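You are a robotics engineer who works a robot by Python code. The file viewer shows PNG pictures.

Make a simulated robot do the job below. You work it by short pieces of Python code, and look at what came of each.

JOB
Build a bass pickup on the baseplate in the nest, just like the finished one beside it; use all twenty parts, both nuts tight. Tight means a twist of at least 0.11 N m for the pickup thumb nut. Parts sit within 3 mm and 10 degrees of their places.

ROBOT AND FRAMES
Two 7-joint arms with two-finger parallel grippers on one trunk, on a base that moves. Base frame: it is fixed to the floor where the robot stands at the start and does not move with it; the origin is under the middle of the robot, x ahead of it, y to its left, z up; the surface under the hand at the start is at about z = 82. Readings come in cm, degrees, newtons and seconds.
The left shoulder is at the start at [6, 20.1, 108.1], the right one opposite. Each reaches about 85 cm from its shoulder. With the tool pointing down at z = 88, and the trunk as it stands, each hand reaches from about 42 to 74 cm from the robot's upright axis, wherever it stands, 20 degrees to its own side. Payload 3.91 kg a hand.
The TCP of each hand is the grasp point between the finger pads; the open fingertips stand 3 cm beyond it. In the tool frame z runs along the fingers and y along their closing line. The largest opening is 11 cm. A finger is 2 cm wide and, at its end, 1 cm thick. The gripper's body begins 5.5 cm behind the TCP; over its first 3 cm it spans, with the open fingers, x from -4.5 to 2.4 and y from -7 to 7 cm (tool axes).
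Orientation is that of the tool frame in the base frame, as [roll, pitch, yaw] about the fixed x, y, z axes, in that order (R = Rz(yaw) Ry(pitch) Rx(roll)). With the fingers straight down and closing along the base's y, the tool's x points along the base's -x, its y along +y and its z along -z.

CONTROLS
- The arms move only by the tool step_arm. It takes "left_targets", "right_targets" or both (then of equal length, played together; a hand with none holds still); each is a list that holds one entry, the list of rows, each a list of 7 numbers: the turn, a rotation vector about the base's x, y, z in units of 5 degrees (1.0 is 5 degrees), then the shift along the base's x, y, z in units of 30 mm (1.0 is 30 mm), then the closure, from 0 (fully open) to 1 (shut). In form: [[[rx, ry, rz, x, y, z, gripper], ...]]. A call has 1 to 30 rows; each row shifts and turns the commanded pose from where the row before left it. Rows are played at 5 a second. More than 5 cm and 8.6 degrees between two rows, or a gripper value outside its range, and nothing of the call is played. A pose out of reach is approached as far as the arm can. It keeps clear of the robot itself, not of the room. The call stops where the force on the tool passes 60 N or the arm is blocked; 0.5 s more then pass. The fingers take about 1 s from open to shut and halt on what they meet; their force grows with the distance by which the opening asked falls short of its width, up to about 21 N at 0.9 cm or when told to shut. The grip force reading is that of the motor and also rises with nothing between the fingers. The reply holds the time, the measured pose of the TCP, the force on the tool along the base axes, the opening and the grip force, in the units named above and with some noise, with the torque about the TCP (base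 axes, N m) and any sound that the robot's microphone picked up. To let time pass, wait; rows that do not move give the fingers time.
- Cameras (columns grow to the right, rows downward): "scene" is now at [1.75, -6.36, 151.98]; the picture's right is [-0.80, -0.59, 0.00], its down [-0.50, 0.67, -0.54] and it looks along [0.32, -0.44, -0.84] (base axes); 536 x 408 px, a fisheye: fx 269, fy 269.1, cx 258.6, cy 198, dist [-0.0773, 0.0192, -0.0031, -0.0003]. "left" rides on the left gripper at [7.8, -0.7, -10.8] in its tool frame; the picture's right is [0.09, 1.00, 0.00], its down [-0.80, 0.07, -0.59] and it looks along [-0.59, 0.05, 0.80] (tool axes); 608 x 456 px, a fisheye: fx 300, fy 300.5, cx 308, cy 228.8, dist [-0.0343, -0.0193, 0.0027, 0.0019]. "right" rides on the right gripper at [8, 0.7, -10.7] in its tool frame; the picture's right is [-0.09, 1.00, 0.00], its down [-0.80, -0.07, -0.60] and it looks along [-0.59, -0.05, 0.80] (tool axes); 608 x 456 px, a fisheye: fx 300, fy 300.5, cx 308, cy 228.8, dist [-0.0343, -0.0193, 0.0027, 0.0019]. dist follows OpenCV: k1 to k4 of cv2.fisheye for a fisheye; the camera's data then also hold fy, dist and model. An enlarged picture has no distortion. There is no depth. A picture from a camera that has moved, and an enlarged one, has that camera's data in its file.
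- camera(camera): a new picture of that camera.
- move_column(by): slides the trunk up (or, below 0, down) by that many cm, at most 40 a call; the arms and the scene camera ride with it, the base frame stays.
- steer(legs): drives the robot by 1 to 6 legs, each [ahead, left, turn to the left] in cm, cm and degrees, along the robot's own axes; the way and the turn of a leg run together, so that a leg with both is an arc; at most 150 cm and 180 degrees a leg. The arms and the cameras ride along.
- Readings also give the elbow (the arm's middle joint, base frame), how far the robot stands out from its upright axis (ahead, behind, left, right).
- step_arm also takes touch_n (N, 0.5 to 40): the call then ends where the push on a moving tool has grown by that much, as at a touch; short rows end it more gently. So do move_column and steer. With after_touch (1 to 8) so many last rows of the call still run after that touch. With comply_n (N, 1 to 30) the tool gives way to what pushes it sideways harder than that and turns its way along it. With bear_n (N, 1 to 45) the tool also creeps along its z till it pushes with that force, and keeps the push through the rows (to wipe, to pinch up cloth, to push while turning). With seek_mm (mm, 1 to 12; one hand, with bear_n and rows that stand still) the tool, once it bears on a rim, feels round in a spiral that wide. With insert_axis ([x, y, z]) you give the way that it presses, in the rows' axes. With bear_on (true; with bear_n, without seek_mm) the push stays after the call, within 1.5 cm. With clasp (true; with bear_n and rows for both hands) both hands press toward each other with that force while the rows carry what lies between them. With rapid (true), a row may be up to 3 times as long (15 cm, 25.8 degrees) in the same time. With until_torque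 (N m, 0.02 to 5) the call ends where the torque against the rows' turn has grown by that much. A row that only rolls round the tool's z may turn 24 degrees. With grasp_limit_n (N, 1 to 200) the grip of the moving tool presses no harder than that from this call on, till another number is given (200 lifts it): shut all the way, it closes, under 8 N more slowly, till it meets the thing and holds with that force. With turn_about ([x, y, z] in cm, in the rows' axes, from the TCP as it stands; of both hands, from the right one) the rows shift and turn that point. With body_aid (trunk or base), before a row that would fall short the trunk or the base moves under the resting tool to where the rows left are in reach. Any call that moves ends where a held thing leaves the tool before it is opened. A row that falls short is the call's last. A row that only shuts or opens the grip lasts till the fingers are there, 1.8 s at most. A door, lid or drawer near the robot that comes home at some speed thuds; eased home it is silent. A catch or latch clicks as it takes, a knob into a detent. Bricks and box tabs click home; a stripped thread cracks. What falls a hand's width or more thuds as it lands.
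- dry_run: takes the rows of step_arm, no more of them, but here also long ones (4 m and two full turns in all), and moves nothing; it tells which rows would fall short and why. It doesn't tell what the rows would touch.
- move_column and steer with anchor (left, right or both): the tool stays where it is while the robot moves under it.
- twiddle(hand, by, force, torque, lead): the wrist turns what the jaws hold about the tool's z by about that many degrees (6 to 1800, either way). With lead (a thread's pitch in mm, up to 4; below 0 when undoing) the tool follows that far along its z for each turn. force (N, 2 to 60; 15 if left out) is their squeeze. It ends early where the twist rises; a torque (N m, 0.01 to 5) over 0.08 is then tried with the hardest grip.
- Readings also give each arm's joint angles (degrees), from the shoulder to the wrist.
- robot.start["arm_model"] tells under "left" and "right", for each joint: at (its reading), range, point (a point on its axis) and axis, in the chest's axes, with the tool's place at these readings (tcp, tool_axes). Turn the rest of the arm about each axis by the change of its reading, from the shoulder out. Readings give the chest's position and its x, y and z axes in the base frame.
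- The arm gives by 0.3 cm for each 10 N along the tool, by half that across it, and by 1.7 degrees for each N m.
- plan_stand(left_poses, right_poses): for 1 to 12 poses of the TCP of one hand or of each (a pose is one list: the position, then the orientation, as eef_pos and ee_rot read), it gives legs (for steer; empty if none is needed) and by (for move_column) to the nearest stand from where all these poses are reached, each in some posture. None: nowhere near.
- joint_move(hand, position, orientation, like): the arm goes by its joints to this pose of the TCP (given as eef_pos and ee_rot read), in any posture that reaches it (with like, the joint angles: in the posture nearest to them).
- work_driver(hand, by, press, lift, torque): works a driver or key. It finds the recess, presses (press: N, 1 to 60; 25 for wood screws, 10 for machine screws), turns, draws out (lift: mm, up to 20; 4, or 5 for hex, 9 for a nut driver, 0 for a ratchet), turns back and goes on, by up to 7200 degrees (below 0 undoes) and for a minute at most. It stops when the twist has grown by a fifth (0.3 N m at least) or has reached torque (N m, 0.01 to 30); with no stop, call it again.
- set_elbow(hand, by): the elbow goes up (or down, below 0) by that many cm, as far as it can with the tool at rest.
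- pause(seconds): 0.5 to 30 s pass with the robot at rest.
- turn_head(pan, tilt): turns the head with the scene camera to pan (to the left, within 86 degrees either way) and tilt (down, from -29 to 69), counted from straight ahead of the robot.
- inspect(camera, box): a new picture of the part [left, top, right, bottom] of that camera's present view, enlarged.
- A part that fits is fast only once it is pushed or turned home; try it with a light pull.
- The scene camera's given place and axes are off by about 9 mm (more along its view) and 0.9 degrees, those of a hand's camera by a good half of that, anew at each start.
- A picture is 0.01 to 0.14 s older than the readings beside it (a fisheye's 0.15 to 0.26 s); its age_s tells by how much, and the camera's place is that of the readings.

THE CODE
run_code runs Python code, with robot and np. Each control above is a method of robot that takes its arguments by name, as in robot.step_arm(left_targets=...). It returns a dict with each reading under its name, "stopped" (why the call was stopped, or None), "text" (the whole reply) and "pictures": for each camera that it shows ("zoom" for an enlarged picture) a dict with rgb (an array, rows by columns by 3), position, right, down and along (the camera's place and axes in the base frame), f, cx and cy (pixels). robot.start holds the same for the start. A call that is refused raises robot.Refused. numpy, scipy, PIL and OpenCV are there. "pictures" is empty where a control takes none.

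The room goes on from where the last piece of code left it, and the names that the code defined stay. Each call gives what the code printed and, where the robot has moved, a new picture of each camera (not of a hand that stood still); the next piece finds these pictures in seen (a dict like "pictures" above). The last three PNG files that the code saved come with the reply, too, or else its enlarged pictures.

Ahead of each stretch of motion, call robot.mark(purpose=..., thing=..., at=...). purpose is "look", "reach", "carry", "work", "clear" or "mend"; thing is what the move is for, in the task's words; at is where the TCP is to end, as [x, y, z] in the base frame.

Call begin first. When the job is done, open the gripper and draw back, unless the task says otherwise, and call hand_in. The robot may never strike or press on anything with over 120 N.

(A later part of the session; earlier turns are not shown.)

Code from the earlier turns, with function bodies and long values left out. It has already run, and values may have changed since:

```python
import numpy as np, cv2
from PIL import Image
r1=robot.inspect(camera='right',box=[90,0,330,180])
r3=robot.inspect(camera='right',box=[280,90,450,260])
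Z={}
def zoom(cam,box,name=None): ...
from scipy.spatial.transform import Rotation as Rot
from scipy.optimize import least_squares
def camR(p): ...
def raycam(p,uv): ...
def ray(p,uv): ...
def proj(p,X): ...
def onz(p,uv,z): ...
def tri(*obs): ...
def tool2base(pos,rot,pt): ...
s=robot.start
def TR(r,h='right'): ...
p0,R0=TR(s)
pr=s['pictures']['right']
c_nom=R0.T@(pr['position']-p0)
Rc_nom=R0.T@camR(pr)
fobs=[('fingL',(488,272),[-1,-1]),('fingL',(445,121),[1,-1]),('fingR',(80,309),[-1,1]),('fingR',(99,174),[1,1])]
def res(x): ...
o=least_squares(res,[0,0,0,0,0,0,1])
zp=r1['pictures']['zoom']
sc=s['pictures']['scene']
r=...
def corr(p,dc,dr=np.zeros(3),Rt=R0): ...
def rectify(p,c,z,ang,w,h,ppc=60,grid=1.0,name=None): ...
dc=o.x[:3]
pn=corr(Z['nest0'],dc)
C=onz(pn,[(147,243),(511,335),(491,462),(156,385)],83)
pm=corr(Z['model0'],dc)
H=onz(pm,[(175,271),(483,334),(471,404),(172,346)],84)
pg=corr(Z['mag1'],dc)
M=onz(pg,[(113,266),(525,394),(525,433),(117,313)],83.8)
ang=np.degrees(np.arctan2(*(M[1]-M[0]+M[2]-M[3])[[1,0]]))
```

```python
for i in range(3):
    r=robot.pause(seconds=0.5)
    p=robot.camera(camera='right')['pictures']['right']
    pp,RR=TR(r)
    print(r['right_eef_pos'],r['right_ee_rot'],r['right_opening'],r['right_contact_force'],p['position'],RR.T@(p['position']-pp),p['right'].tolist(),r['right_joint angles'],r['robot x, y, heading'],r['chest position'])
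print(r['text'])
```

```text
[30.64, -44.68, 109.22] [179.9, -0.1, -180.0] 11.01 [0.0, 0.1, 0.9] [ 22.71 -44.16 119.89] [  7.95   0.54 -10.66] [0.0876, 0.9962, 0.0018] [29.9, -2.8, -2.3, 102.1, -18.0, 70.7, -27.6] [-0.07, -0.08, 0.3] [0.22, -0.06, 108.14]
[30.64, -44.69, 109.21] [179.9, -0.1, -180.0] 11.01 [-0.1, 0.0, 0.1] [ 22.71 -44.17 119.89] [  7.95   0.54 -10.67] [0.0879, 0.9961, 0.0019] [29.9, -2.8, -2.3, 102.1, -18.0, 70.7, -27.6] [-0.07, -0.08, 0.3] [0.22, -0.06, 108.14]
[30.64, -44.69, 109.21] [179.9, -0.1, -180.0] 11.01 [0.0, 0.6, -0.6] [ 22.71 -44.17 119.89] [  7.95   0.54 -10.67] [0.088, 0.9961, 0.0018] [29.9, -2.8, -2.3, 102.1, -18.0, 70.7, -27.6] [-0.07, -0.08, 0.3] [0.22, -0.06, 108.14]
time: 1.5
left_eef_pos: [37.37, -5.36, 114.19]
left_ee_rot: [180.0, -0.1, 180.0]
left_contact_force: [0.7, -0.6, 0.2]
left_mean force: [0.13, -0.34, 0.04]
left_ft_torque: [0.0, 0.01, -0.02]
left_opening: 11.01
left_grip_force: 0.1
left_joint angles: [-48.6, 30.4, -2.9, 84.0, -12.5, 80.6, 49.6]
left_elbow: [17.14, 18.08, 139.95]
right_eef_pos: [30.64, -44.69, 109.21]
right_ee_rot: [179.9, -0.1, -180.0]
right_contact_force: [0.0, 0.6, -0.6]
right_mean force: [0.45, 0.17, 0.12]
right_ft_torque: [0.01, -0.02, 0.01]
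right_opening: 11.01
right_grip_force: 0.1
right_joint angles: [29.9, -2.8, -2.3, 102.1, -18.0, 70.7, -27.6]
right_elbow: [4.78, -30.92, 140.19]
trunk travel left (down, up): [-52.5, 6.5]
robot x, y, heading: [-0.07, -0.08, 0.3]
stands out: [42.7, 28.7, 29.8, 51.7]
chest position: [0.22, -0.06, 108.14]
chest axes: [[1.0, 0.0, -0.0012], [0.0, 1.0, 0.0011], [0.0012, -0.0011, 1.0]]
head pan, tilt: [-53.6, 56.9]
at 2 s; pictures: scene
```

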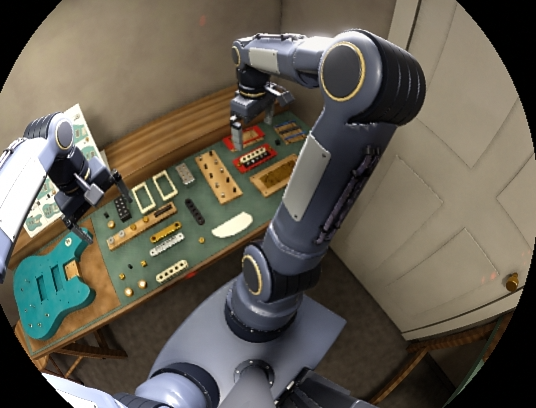

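```python
from scipy.spatial.transform import Slerp
ST={'r':r,'grip':0.0}
def Rdown(yaw): return Rot.from_euler('xyz',[180,0,yaw],degrees=True)
def cur(h='right'):
    r=ST['r']; return np.array(r[h+'_eef_pos'],float),Rot.from_euler('xyz',r[h+'_ee_rot'],degrees=True)
def g_of(op): return float(np.clip(1-op/11.0,0,1))
def path_pts(P,blend=2.5):
    P=[np.array(p,float) for p in P]; out=[P[0]]
    for i in range(1,len(P)-1):
        a,b,c=P[i-1],P[i],P[i+1]
        la=np.linalg.norm(b-a); lc=np.linalg.norm(c-b)
        A=b+(a-b)/la*min(blend,la*.5); Cc=b+(c-b)/lc*min(blend*2,lc*.5)
        for t in np.linspace(0,1,15): out.append((1-t)**2*A+2*t*(1-t)*b+t*t*Cc)
    out.append(P[-1]); return np.array(out)
def mkrows(pos,R=None,op=None,via=(),step=2.5,rstep=7.0,n=None,h='right',g0=None,rwin=(0,1),gwin=(0,0.8),blend=2.5):
    p0,R0=cur(h)
    if R is None: R=R0
    elif np.isscalar(R): R=Rdown(R)
    Q=path_pts([p0]+list(via)+[pos],blend); d=np.r_[0,np.cumsum(np.linalg.norm(np.diff(Q,axis=0),axis=1))]
    rv=(R*R0.inv()).as_rotvec(); ang=np.degrees(np.linalg.norm(rv))
    if g0 is None: g0=ST['grip']
    g1=g0 if op is None else g_of(op)
    if n is None: n=int(max(2,np.ceil(d[-1]/step*1.25),np.ceil(ang/rstep*1.25/(rwin[1]-rwin[0]))))
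    n=min(n,30)
    t=np.arange(n+1)/n; sm=0.5*t+0.5*(3*t*t-2*t**3)
    X=np.array([np.interp(sm*d[-1],d,Q[:,k]) for k in range(3)]).T
    fr=np.clip((sm-rwin[0])/(rwin[1]-rwin[0]),0,1); fg=np.clip((t-gwin[0])/(gwin[1]-gwin[0]),0,1)
    rows=[list(np.degrees(rv)*(fr[i+1]-fr[i])/5)+list((X[i+1]-X[i])/3)+[g0+(g1-g0)*fg[i+1]] for i in range(n)]
    return [[float(v) for v in r_] for r_ in rows]
def rep(r,h='right'):
    print('t',r['time'],'pos',r[h+'_eef_pos'],'rot',r[h+'_ee_rot'],'F',r.get(h+'_mean force',r[h+'_contact_force']),'T',r[h+'_ft_torque'],'open',r[h+'_opening'],'gf',r[h+'_grip_force'],'stop',r['stopped'],[ (k,r[k]) for k in r if 'sound' in k or 'heard' in k])
def play(rows,**kw):
    r=robot.step_arm(right_targets=[rows],**kw); ST['r']=r; ST['grip']=rows[-1][6]; rep(r); return r
def go(pos,R=None,op=None,via=(),kw={},**k): return play(mkrows(pos,R,op,via,**k),**kw)
def shot(name):
    p=robot.camera(camera='right')['pictures']['right']; Z[name]=p; TP[name]=(ST['r']['right_eef_pos'],ST['r']['right_ee_rot'],ST['r']['right_opening']); return p
TP={}
def boxat(p,X,half):
    uv=proj(p,X)[0]; return [int(max(0,uv[0]-half)),int(max(0,uv[1]-half)),int(min(607,uv[0]+half)),int(min(455,uv[1]+half))]
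shot('P0')
print(robot.dry_run(right_targets=[mkrows([33.25,-72.2,87],64.5,n=25)])['text'])
robot.mark(purpose='reach',thing='first spacer',at=[33.3,-72.2,86.4])
r=go([31,-53,103],140,op=7)
p=shot('P1'); print(r['text']); 
pp,RR=TR(r); print(RR.T@(p['position']-pp))
```

```text
every row is in reach
t 3.9 pos [31.1, -53.03, 102.83] rot [-179.9, 0.0, 140.0] F [-1.2, -0.1, 1.0] T [0.04, 0.03, -0.01] open 7.15 gf 0.0 stop None []
time: 3.9
left_eef_pos: [37.35, -5.36, 114.2]
left_ee_rot: [180.0, -0.1, 180.0]
left_contact_force: [0.1, 0.1, -1.1]
left_ft_torque: [-0.02, 0.01, -0.02]
left_opening: 11.01
left_grip_force: 0.1
left_joint angles: [-48.6, 30.3, -2.9, 84.1, -12.5, 80.6, 49.6]
left_elbow: [17.14, 18.08, 139.95]
right_eef_pos: [31.1, -53.03, 102.83]
right_ee_rot: [-179.9, 0.0, 140.0]
right_contact_force: [-1.2, -0.1, 1.0]
right_ft_torque: [0.04, 0.03, -0.01]
right_opening: 7.15
right_grip_force: 0.0
right_joint angles: [36.6, 9.3, -10.3, 95.2, -13.7, 61.4, -1.7]
right_elbow: [10.17, -34.62, 138.24]
right joints allow a turn about the tool's z of: [180.0, -170.0]
trunk travel left (down, up): [-52.5, 6.5]
robot x, y, heading: [-0.07, -0.08, 0.3]
stands out: [42.7, 28.7, 29.7, 58.8]
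chest position: [0.23, -0.09, 108.14]
chest axes: [[1.0, 0.0, -0.0013], [0.0, 1.0, 0.0013], [0.0013, -0.0013, 1.0]]
head pan, tilt: [-53.6, 56.9]
[  8.02   0.64 -10.68]
at 4 s; pictures: scene, right
```

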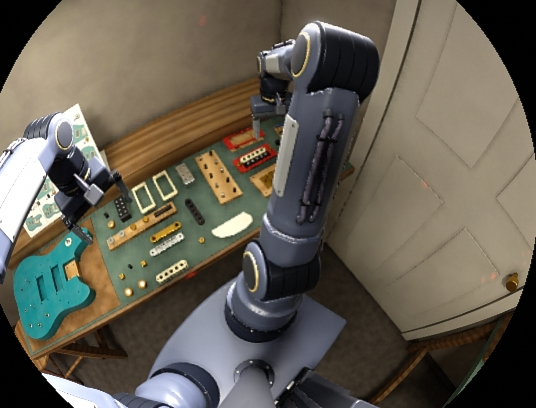

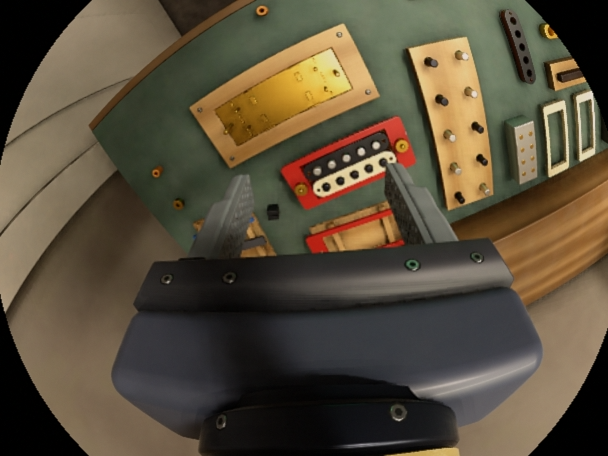

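```python
def zm(name,box):
    p=robot.inspect(camera='right',box=box)['pictures']['zoom']; Z[name]=p; TP[name]=(ST['r']['right_eef_pos'],ST['r']['right_ee_rot'],ST['r']['right_opening']); return p
zm('P1nest',[185,15,385,175]);zm('P1model',[275,105,425,255]);zm('P1rack',[385,30,505,215])
```

```text
at 4 s; pictures: 084_zoom.png, 085_zoom.png, 086_zoom.png
```

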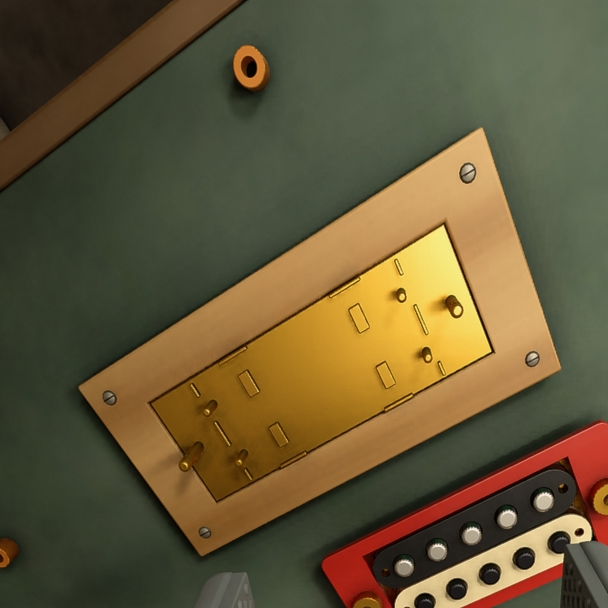

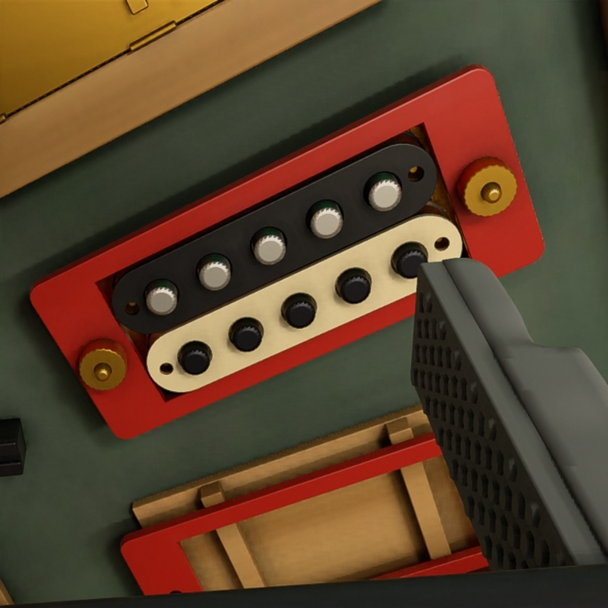

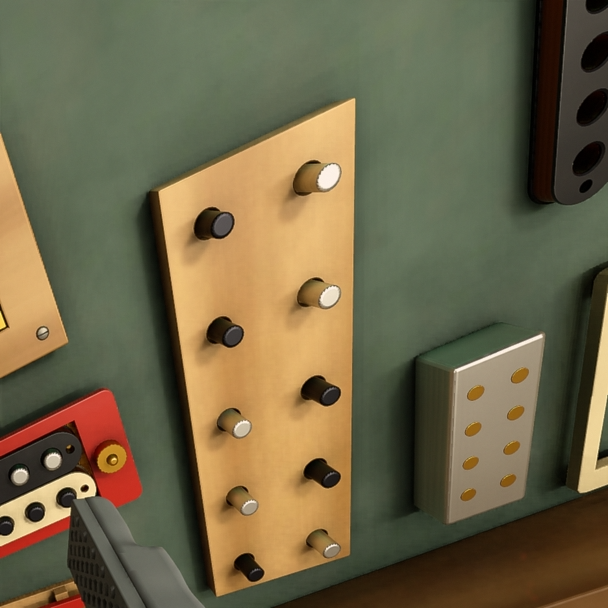

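```python
zm('P1sl',[140,150,260,240]);zm('P1nestL',[205,85,275,155]);zm('P1nestR',[290,35,360,105])
```

```text
at 4 s; pictures: 087_zoom.png, 088_zoom.png, 089_zoom.png
```

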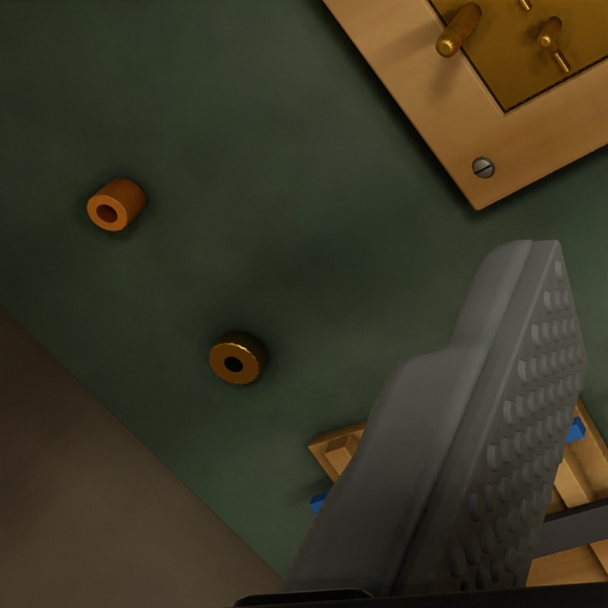

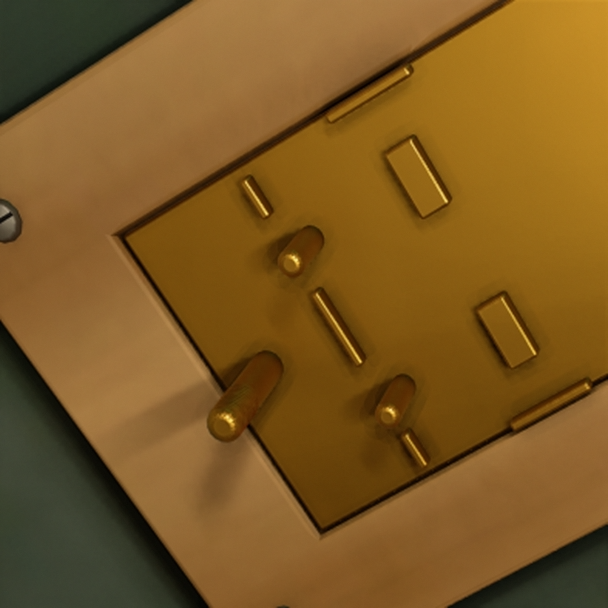

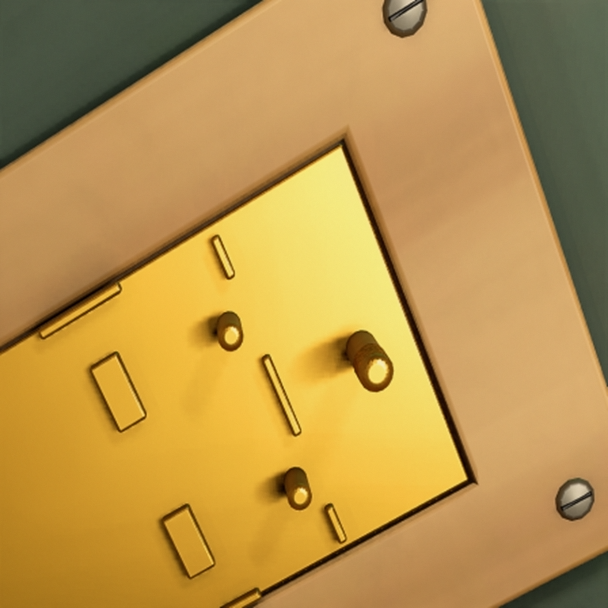

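```python
r=go([31.8,-62,96],102,op=4.5)
p=shot('P2'); pp,RR=TR(r); print(RR.T@(p['position']-pp))
zm('P2a',boxat(p,[27,-57,83],95));zm('P2b',boxat(p,[29,-72,83],75));zm('P2c',boxat(p,[38,-57,84],70))
```

```text
t 6.8 pos [31.82, -61.91, 96.21] rot [-179.9, -0.1, 102.1] F [0.6, -0.1, -0.2] T [0.01, 0.0, -0.01] open 4.5 gf 0.1 stop None []
[  8.06   0.43 -10.57]
at 7 s; pictures: scene, right, 092_zoom.png, 093_zoom.png, 094_zoom.png
```

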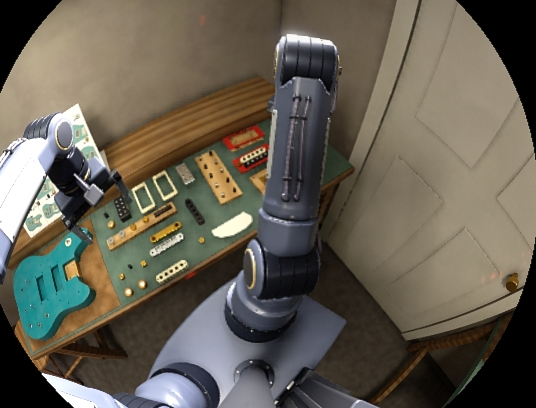

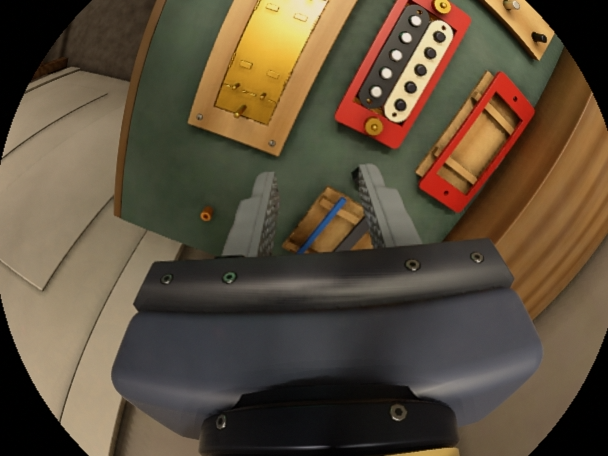

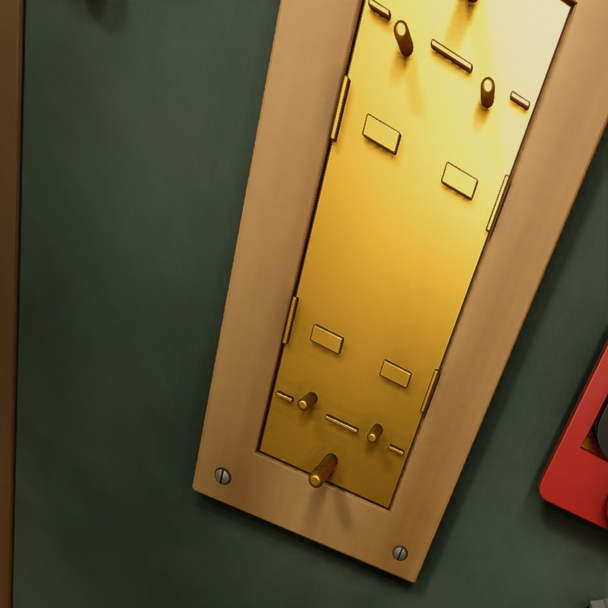

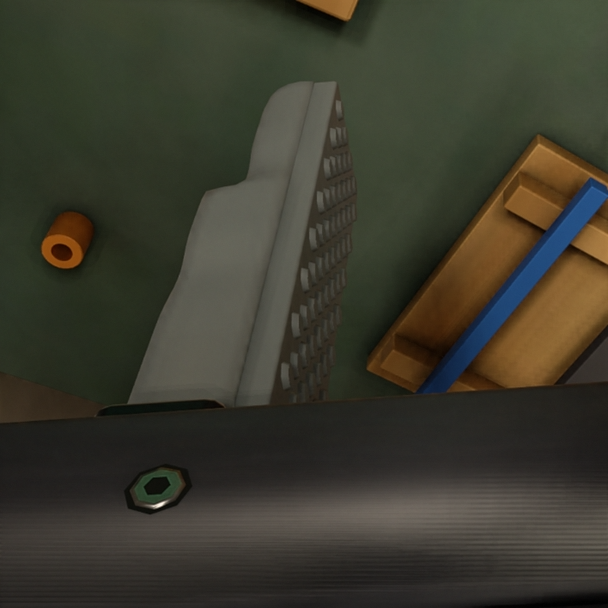

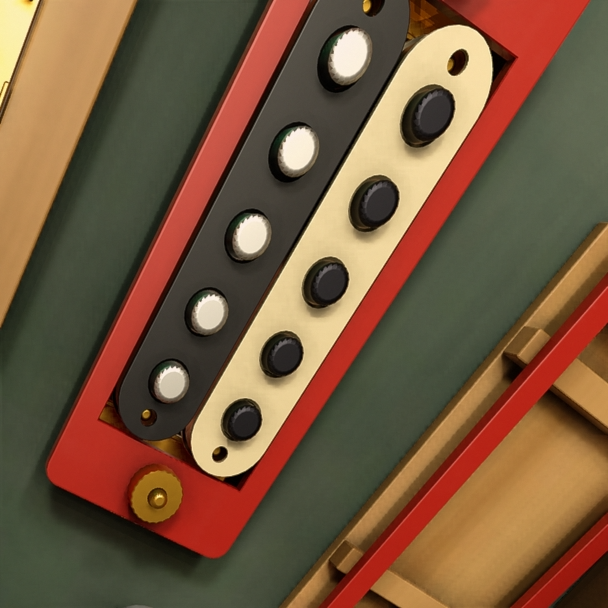

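```python
zm('P2ring',[410,65,545,220]);zm('P2nestL',[190,70,290,165]);zm('P2fing',[245,140,395,260])
```

```text
at 7 s; pictures: 096_zoom.png, 097_zoom.png, 098_zoom.png
```

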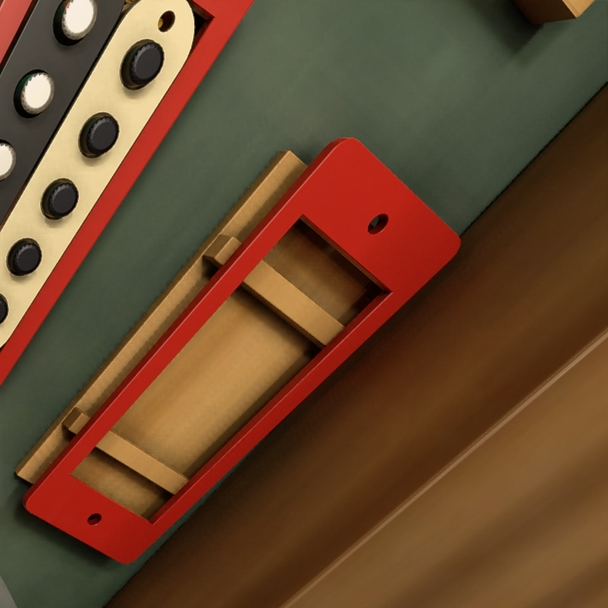

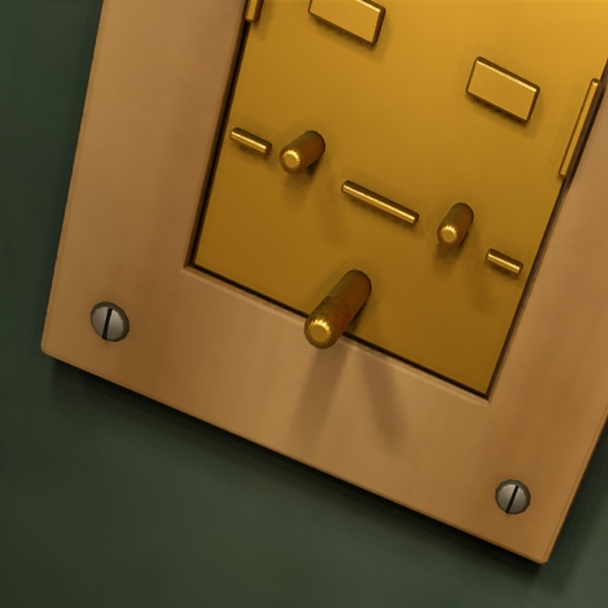

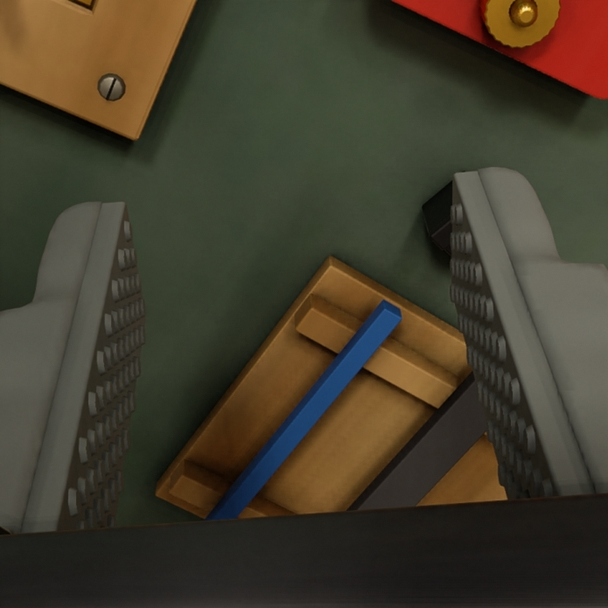

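```python
Z['rack0']=r3['pictures']['zoom']
for n_ in ['nest0','mag0','model0','nestL','nestR','mag1','modelL','modelR','fingL','fingR','rack0']: TP[n_]=(s['right_eef_pos'],s['right_ee_rot'],s['right_opening'])
c_n=np.array([8,0.7,-10.7]); Rc_n=Rc_nom.copy()
OBS={
'sTL':[('nest0',(105,202)),('nestL',(46,45)),('P1nest',(110,397)),('P2a',(222,476)),('P2nestL',(110,321))],
'sBL':[('nest0',(122,402)),('nestL',(82,491)),('P1nest',(205,532)),('P1sl',(483,167)),('P2a',(400,552)),('P2nestL',(513,497)),('P2fing',(111,86))],
'sTR':[('nest0',(549,317)),('P1nest',(468,173)),('P1nestR',(405,14))],
'sBR':[('nest0',(515,492)),('model0',(540,147)),('P1nest',(532,359)),('P1nestR',(574,498)),('P1rack',(42,333))],
'hbL':[('modelL',(261,236)),('P1model',(132,308)),('P2c',(148,416))],
'hcL':[('modelL',(258,367)),('P1model',(166,368)),('P2c',(219,454))],
'hbR':[('modelR',(322,285)),('P1model',(416,173))],
'hcR':[('modelR',(301,407)),('P1model',(441,243)),('P2c',(457,62)),('P2ring',(166,21))],
'mstL':[('modelL',(145,299)),('P1model',(101,371)),('P2c',(157,498)),('P2fing',(523,13))],
'mstR':[('modelR',(402,384)),('P1model',(491,194)),('P1rack',(113,460))],
'slF':[('mag0',(203,128)),('P1sl',(107,212)),('P2b',(62,251))],
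'nutF':[('mag0',(229,264)),('P1sl',(234,364))],
'slN':[('nest0',(432,80)),('P1nest',(249,67))],
'studL':[('nestL',(133,333)),('P1nestL',(224,425)),('P2nestL',(320,331))],
'studR':[('nestR',(400,403)),('P1nestR',(377,372))],
'pinLn':[('nestL',(262,268)),('P1nestL',(291,261)),('P2nestL',(291,160))],
'pinLf':[('nestL',(266,421)),('P1nestL',(390,413)),('P2nestL',(449,234))],
'pinRn':[('nestR',(308,270)),('P1nestR',(231,334)),('P2a',(401,29))],
'pinRf':[('nestR',(286,440)),('P1nestR',(300,495)),('P2a',(488,86))],
'padLn':[('nestL',(397,289)),('P1nestL',(418,177)),('P2a',(326,338))],
'padLf':[('nestL',(395,435)),('P1nestL',(506,330)),('P2a',(395,373)),('P2nestL',(503,90))],
'padRn':[('nestR',(189,226)),('P1nestR',(119,392)),('P2a',(381,133))],
'padRf':[('nestR',(172,395)),('P1nestR',(189,541)),('P2a',(459,180))],
'cTL':[('nestL',(139,134)),('P1nestL',(121,236)),('P2nestL',(190,265))],
'cBL':[('nestL',(158,453)),('P1nestL',(322,531)),('P2nestL',(488,396))],
'cTR':[('nestR',(495,200)),('P1nestR',(343,143))],
'cBR':[('nestR',(439,543)),('P1nestR',(472,481))],
'mp1':[('modelL',(317,260)),('P1model',(160,299)),('P2c',(170,384))],
'mp2':[('modelL',(425,281)),('P1model',(213,274)),('P2c',(209,314))],
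'mp5':[('modelR',(262,282)),('P1model',(384,194)),('P2c',(350,55))],
'p0':[('rack0',(243,200)),('P1rack',(222,224))],
'p1':[('rack0',(335,229)),('P1rack',(328,177))],
'p2':[('rack0',(203,301)),('P1rack',(232,334))],
'p3':[('rack0',(289,326)),('P1rack',(328,294))],
'p4':[('rack0',(168,389)),('P1rack',(241,428))],
'p5':[('rack0',(249,411)),('P1rack',(329,395))],
'p6':[('rack0',(137,467)),('P1rack',(249,507))],
'p7':[('rack0',(212,487)),('P1rack',(330,478))],
'p8':[('rack0',(108,536)),('P1rack',(255,574))],
'p9':[('rack0',(181,554)),('P1rack',(332,550))],
'sp1a':[('mag1',(527,284)),('P2fing',(385,302))],
}
FOBS=[('fingL',(488,272),-1,-1),('fingL',(445,121),1,-1),('fingR',(80,309),-1,1),('fingR',(99,174),1,1),
 ('P1sl',(559,240),1,-1),('P1sl',(587,372),-1,-1),('P1model',(420,263),1,1),('P1model',(411,383),-1,1),
 ('P2fing',(125,202),1,-1),('P2fing',(454,173),1,1),('P2b',(337,82),1,-1)]
def handpose(n,mode):
    p=Z[n]
    if mode=='cam':
        RH=camR(p)@Rc_n.T; U,_,Vt=np.linalg.svd(RH); RH=U@Vt
        return p['position']-RH@c_n,RH
    return np.array(TP[n][0]),Rot.from_euler('xyz',TP[n][1],degrees=True).as_matrix()
def view_of(n): return n[:2] if n[0]=='P' else 'P0'
def BA(mode,sp=0.03,sr=0.0007,verbose=True):
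    keys=list(OBS); views=sorted({view_of(n) for k in keys for n,_ in OBS[k]})
    X0=np.array([tri(*[(corr(Z[n],dc,Rt=handpose(n,'cam')[1]),uv) for n,uv in OBS[k]])[0] for k in keys])
    HP={n:handpose(n,mode) for k in keys for n,_ in OBS[k]}
    nv=len(views)
    def res(x):
        Rc=Rot.from_rotvec(x[3:6]).as_matrix()@Rc_n; c=c_n+x[:3]; out=[]
        D=x[7:7+6*nv].reshape(nv,6); X=x[7+6*nv:].reshape(-1,3); DR=Rot.from_rotvec(D[:,3:]).as_matrix()
        for k,P in zip(keys,X):
            for n,uv in OBS[k]:
                t,R=HP[n]; i=views.index(view_of(n)); q=Rc.T@((DR[i]@R).T@(P-t-D[i,:3])-c); p=Z[n]
                out+=[p['cx']+p['f']*q[0]/q[2]-uv[0],p['cy']+p['f']*q[1]/q[2]-uv[1]]
        for n,uv,sx,sy in FOBS:
            q=Rc.T@(np.array([sx*x[6],sy*TP[n][2]/2,3])-c); p=Z[n]
            out+=[(p['cx']+p['f']*q[0]/q[2]-uv[0])/3,(p['cy']+p['f']*q[1]/q[2]-uv[1])/3]
        return np.r_[out,x[:3]/1,x[3:6]/0.015,(x[6]-1)/0.1,D[:,:3].ravel()/sp,D[:,3:].ravel()/sr]
    o=least_squares(res,np.r_[dc,0,0,0,1,np.zeros(6*nv),X0.ravel()],loss='soft_l1',f_scale=1.5)
    D=o.x[7:7+6*nv].reshape(nv,6)
    nf=2*sum(len(v) for v in OBS.values())
    print(mode,'cost',o.cost,'dc',o.x[:3],'dr',np.degrees(o.x[3:6]),'w',o.x[6],'rms',o.fun[:nf].std()); print(np.c_[D[:,:3],np.degrees(D[:,3:])]); print('finger res',o.fun[nf:nf+2*len(FOBS)]*3)
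    return o,dict(zip(keys,o.x[7+6*nv:].reshape(-1,3)))
oc,PT=BA('cam'); or_,PT2=BA('read')
for k in PT: print(k,PT[k],PT2[k])
```

```text
cam cost 66.05522693646104 dc [-0.16 -0.47 -1.03] dr [ 0.06 -0.05  0.66] w 0.9937535441574884 rms 0.5399522033446875
[[ 0.01 -0.   -0.02  0.01 -0.    0.05]
 [-0.14 -0.02  0.05 -0.01  0.03 -0.04]
 [ 0.06  0.02 -0.01 -0.01 -0.02 -0.01]]
finger res [  0.35   5.07  -4.85   1.59   2.27   0.76   1.76  -1.58  12.84   0.03  14.73  -4.11 -15.56   0.78 -13.24  -0.56   1.86   0.57  -4.36  -0.05   1.69   0.28]
read cost 72.51313772365145 dc [-0.14 -0.47 -0.99] dr [ 0.23 -0.15  0.41] w 0.9874118780353477 rms 0.6050205477982775
[[ 0.03 -0.05 -0.   -0.02  0.    0.01]
 [-0.03  0.02  0.11  0.    0.01  0.08]
 [-0.    0.02 -0.09 -0.01 -0.02 -0.09]]
finger res [ -0.22   2.06  -4.53  -0.82   3.61   2.32   3.9    0.83  13.44  -1.2   14.59  -5.88 -13.97   2.19 -12.34   0.17   2.64  -0.1   -2.87   0.95   2.45  -0.38]
sTL [ 21.43 -61.33  83.08] [ 21.52 -61.45  82.97]
sBL [ 28.06 -63.54  83.04] [ 28.2  -63.67  82.89]
sTR [ 26.83 -45.19  82.53] [ 26.9  -45.19  82.3 ]
sBR [ 33.36 -47.41  83.19] [ 33.5  -47.4   82.94]
hbL [ 35.64 -58.53  83.92] [ 35.77 -58.54  83.88]
hcL [ 37.98 -59.32  83.78] [ 38.1  -59.31  83.81]
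hbR [ 38.33 -49.74  84.3 ] [ 38.54 -49.75  83.99]
hcR [ 40.79 -50.53  83.86] [ 40.91 -50.5   83.8 ]
mstL [ 36.32 -60.58  84.47] [ 36.46 -60.59  84.46]
mstR [ 40.07 -48.57  84.83] [ 40.33 -48.56  84.46]
slF [ 21.35 -72.16  82.83] [ 21.46 -72.4   82.66]
nutF [ 26.42 -74.73  82.16] [ 26.55 -74.7   82.32]
slN [ 19.19 -48.57  82.82] [ 19.22 -48.62  82.7 ]
studL [ 25.43 -60.33  85.83] [ 25.54 -60.45  85.66]
studR [ 29.41 -48.39  85.7 ] [ 29.52 -48.41  85.42]
pinLn [ 24.81 -58.38  84.4 ] [ 24.9  -58.47  84.26]
pinLf [ 27.1  -59.13  84.37] [ 27.21 -59.22  84.22]
pinRn [ 27.72 -49.59  84.44] [ 27.8  -49.61  84.33]
pinRf [ 30.   -50.35  84.39] [ 30.09 -50.36  84.28]
padLn [ 25.42 -56.53  83.32] [ 25.51 -56.6   83.19]
padLf [ 27.69 -57.32  83.18] [ 27.8  -57.39  83.06]
padRn [ 27.12 -51.42  83.29] [ 27.21 -51.45  83.18]
padRf [ 29.39 -52.17  83.28] [ 29.48 -52.2   83.17]
cTL [ 22.79 -60.34  82.95] [ 22.87 -60.45  82.82]
cBL [ 27.58 -61.9   82.96] [ 27.7  -62.    82.81]
cTR [ 27.3  -46.84  82.74] [ 27.38 -46.85  82.53]
cBR [ 32.11 -48.4   82.74] [ 32.23 -48.41  82.51]
mp1 [ 36.02 -57.62  84.17] [ 36.14 -57.62  84.15]
mp2 [ 36.58 -55.91  84.16] [ 36.7  -55.91  84.12]
mp5 [ 38.17 -50.75  84.33] [ 38.29 -50.73  84.25]
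p0 [ 34.92 -39.85  84.95] [ 35.06 -39.76  84.63]
p1 [ 36.6  -36.07  84.6 ] [ 36.75 -35.93  84.25]
p2 [ 39.04 -41.53  84.86] [ 39.24 -41.44  84.52]
p3 [ 40.6  -37.84  84.76] [ 40.81 -37.7   84.39]
p4 [ 43.36 -43.21  84.55] [ 43.66 -43.12  84.12]
p5 [ 44.89 -39.52  84.55] [ 45.22 -39.37  84.09]
p6 [ 47.47 -44.93  84.64] [ 47.91 -44.85  84.11]
p7 [ 48.62 -41.36  85.11] [ 49.06 -41.21  84.59]
p8 [ 51.24 -46.68  85.06] [ 51.83 -46.61  84.43]
p9 [ 52.48 -43.06  85.41] [ 53.08 -42.92  84.79]
sp1a [ 34.76 -67.56  84.47] [ 34.99 -67.71  84.28]
at 7 s; pictures: none, as the robot has not moved
```

```python
for n in ['nest0','P0','P1','P1nest','P1model','P1rack','P1sl','P1nestL','P1nestR','P2','P2a','P2b','P2c','P2ring','P2nestL','P2fing']:
    t,R=handpose(n,'cam'); print(n,t,Rot.from_matrix(R).as_euler('xyz',degrees=True),Z[n]['age_s'],TP[n])
r=robot.pause(seconds=0.5); ST['r']=r; rep(r); p=shot('tmp'); t,R=handpose('tmp','cam'); print(t,Rot.from_matrix(R).as_euler('xyz',degrees=True))
```

```text
nest0 [ 30.67 -44.88 109.16] [179.9  -0.1 180. ] 0.23 ([30.63, -44.73, 109.22], [179.9, -0.1, -180.0], 11.01)
P0 [ 30.68 -44.84 109.16] [ 179.84   -0.17 -180.  ] 0.229 ([30.64, -44.69, 109.21], [179.9, -0.1, -180.0], 11.01)
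P1 [ 31.09 -53.05 102.83] [-179.96    0.12  140.23] 0.212 ([31.1, -53.03, 102.83], [-179.9, 0.0, 140.0], 7.15)
P1nest [ 31.09 -53.05 102.83] [-179.96    0.12  140.23] 0.212 ([31.1, -53.03, 102.83], [-179.9, 0.0, 140.0], 7.15)
P1model [ 31.09 -53.05 102.83] [-179.96    0.12  140.23] 0.212 ([31.1, -53.03, 102.83], [-179.9, 0.0, 140.0], 7.15)
P1rack [ 31.09 -53.05 102.83] [-179.96    0.12  140.23] 0.212 ([31.1, -53.03, 102.83], [-179.9, 0.0, 140.0], 7.15)
P1sl [ 31.09 -53.05 102.83] [-179.96    0.12  140.23] 0.212 ([31.1, -53.03, 102.83], [-179.9, 0.0, 140.0], 7.15)
P1nestL [ 31.09 -53.05 102.83] [-179.96    0.12  140.23] 0.212 ([31.1, -53.03, 102.83], [-179.9, 0.0, 140.0], 7.15)
P1nestR [ 31.09 -53.05 102.83] [-179.96    0.12  140.23] 0.212 ([31.1, -53.03, 102.83], [-179.9, 0.0, 140.0], 7.15)
P2 [ 31.55 -61.92  96.09] [179.99  -0.01 101.99] 0.216 ([31.82, -61.91, 96.21], [-179.9, -0.1, 102.1], 4.5)
P2a [ 31.55 -61.92  96.09] [179.99  -0.01 101.99] 0.216 ([31.82, -61.91, 96.21], [-179.9, -0.1, 102.1], 4.5)
P2b [ 31.55 -61.92  96.09] [179.99  -0.01 101.99] 0.216 ([31.82, -61.91, 96.21], [-179.9, -0.1, 102.1], 4.5)
P2c [ 31.55 -61.92  96.09] [179.99  -0.01 101.99] 0.216 ([31.82, -61.91, 96.21], [-179.9, -0.1, 102.1], 4.5)
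P2ring [ 31.55 -61.92  96.09] [179.99  -0.01 101.99] 0.216 ([31.82, -61.91, 96.21], [-179.9, -0.1, 102.1], 4.5)
P2nestL [ 31.55 -61.92  96.09] [179.99  -0.01 101.99] 0.216 ([31.82, -61.91, 96.21], [-179.9, -0.1, 102.1], 4.5)
P2fing [ 31.55 -61.92  96.09] [179.99  -0.01 101.99] 0.216 ([31.82, -61.91, 96.21], [-179.9, -0.1, 102.1], 4.5)
t 7.3 pos [31.83, -61.93, 96.21] rot [-179.9, -0.1, 102.0] F [0.54, 0.12, 0.17] T [-0.03, 0.0, -0.04] open 4.5 gf 0.1 stop None []
[ 31.56 -61.93  96.1 ] [179.98   0.   101.99]
at 7 s; pictures: scene
```

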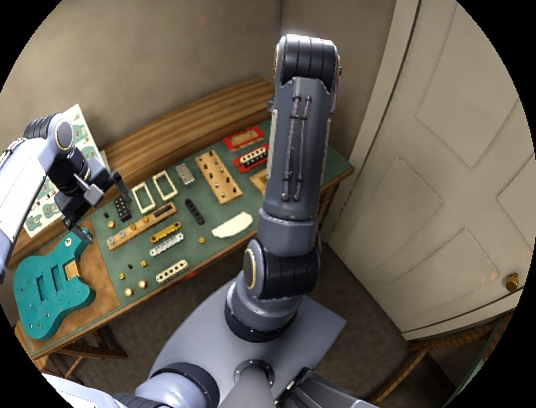

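```python
def updH():
    p=robot.camera(camera='right')['pictures']['right']; Z['now']=p
    t,R=handpose('now','cam'); ST['H']=(t,Rot.from_matrix(R)); 
    print('H',t,Rot.from_matrix(R).as_euler('xyz',degrees=True),'H-read',t-np.array(ST['r']['right_eef_pos']))
def cur(h='right'):
    if h=='right': return ST['H']
    r=ST['r']; return np.array(r[h+'_eef_pos'],float),Rot.from_euler('xyz',r[h+'_ee_rot'],degrees=True)
def play(rows,settle=2,**kw):
    rows=rows+[[0,0,0,0,0,0,rows[-1][6]]]*min(settle,30-len(rows))
    r=robot.step_arm(right_targets=[rows],**kw); ST['r']=r; ST['grip']=rows[-1][6]; rep(r); updH(); return r
def go(pos,R=None,op=None,via=(),kw={},settle=2,**k): return play(mkrows(pos,R,op,via,**k),settle=settle,**kw)
updH()
r=go([33.1,-71.9,89.6],64.6,op=2.6,rwin=(0,0.9))
p=shot('P3')
zm('P3a',[220,20,400,200]);zm('P3b',[240,130,380,260]);zm('P3c',[120,0,300,180])
```

```text
H [ 31.56 -61.93  96.1 ] [179.98   0.   101.99] H-read [-0.27 -0.   -0.11]
t 10.2 pos [33.21, -71.89, 89.66] rot [179.9, 0.0, 64.8] F [0.21, -0.22, -0.01] T [0.02, 0.01, 0.0] open 2.61 gf 0.1 stop None []
H [ 33.18 -71.95  89.63] [179.86   0.    64.83] H-read [-0.03 -0.06 -0.03]
at 10 s; pictures: scene, right, 106_zoom.png, 107_zoom.png, 108_zoom.png
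```

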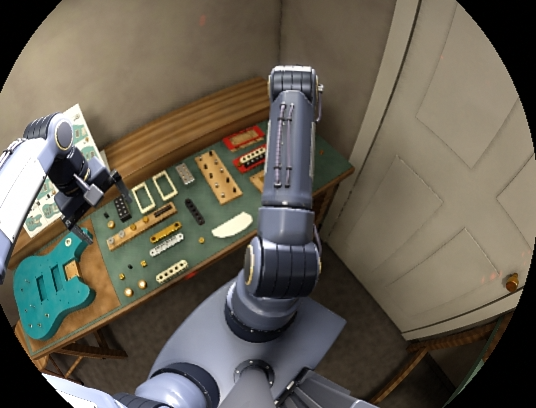

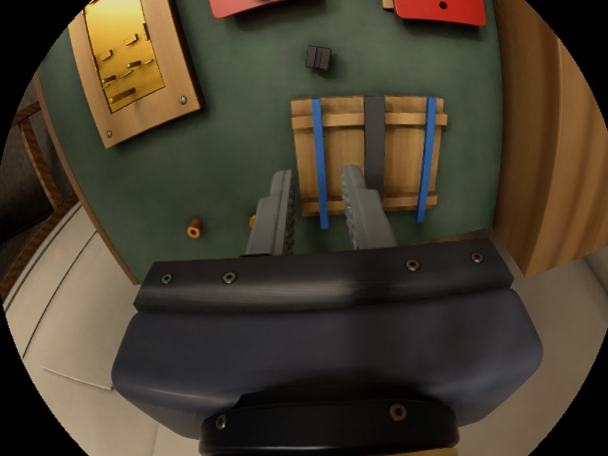

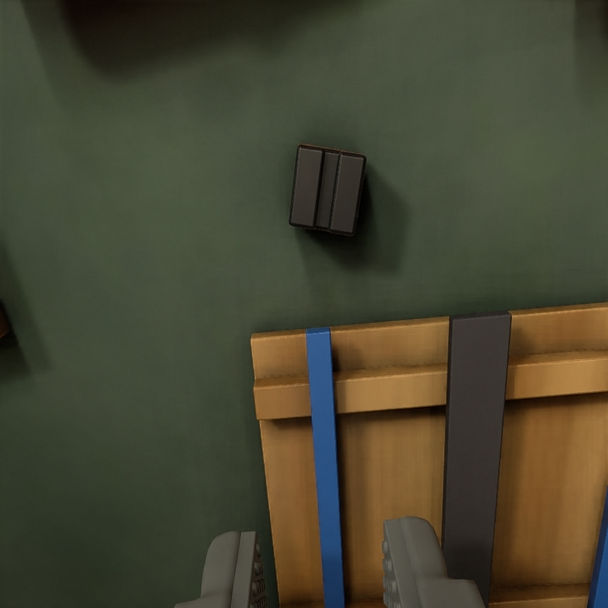

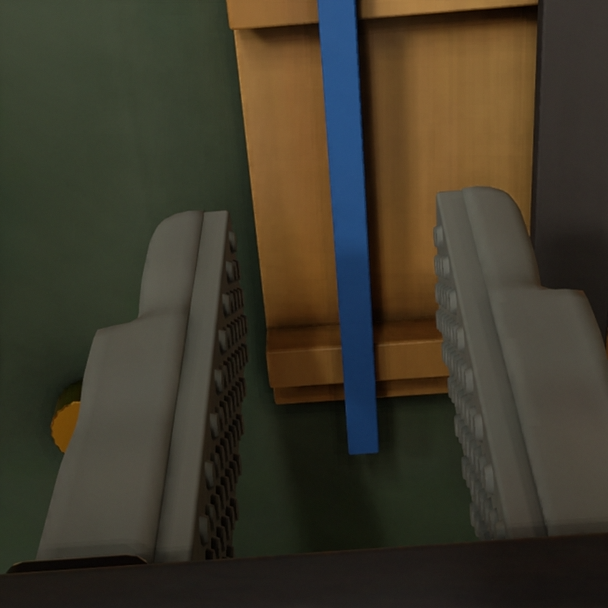

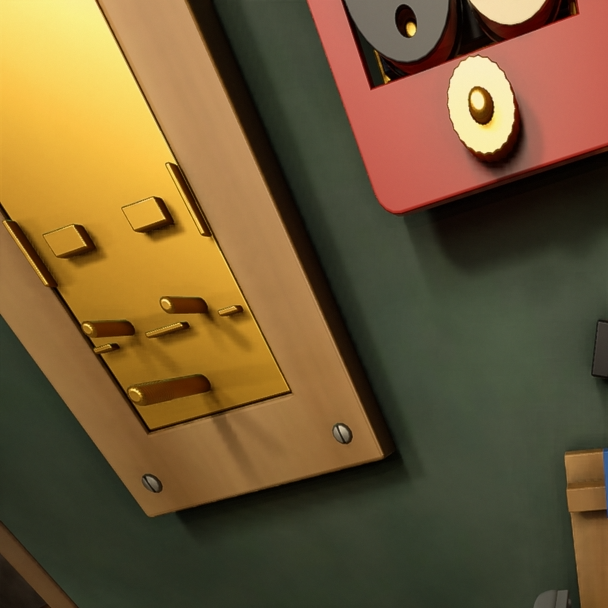

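```python
zm('P3d',[300,80,460,240]);zm('P3e',[170,200,270,260]);zm('P3f',[85,25,205,145])
```

```text
at 10 s; pictures: 110_zoom.png, 111_zoom.png, 112_zoom.png
```

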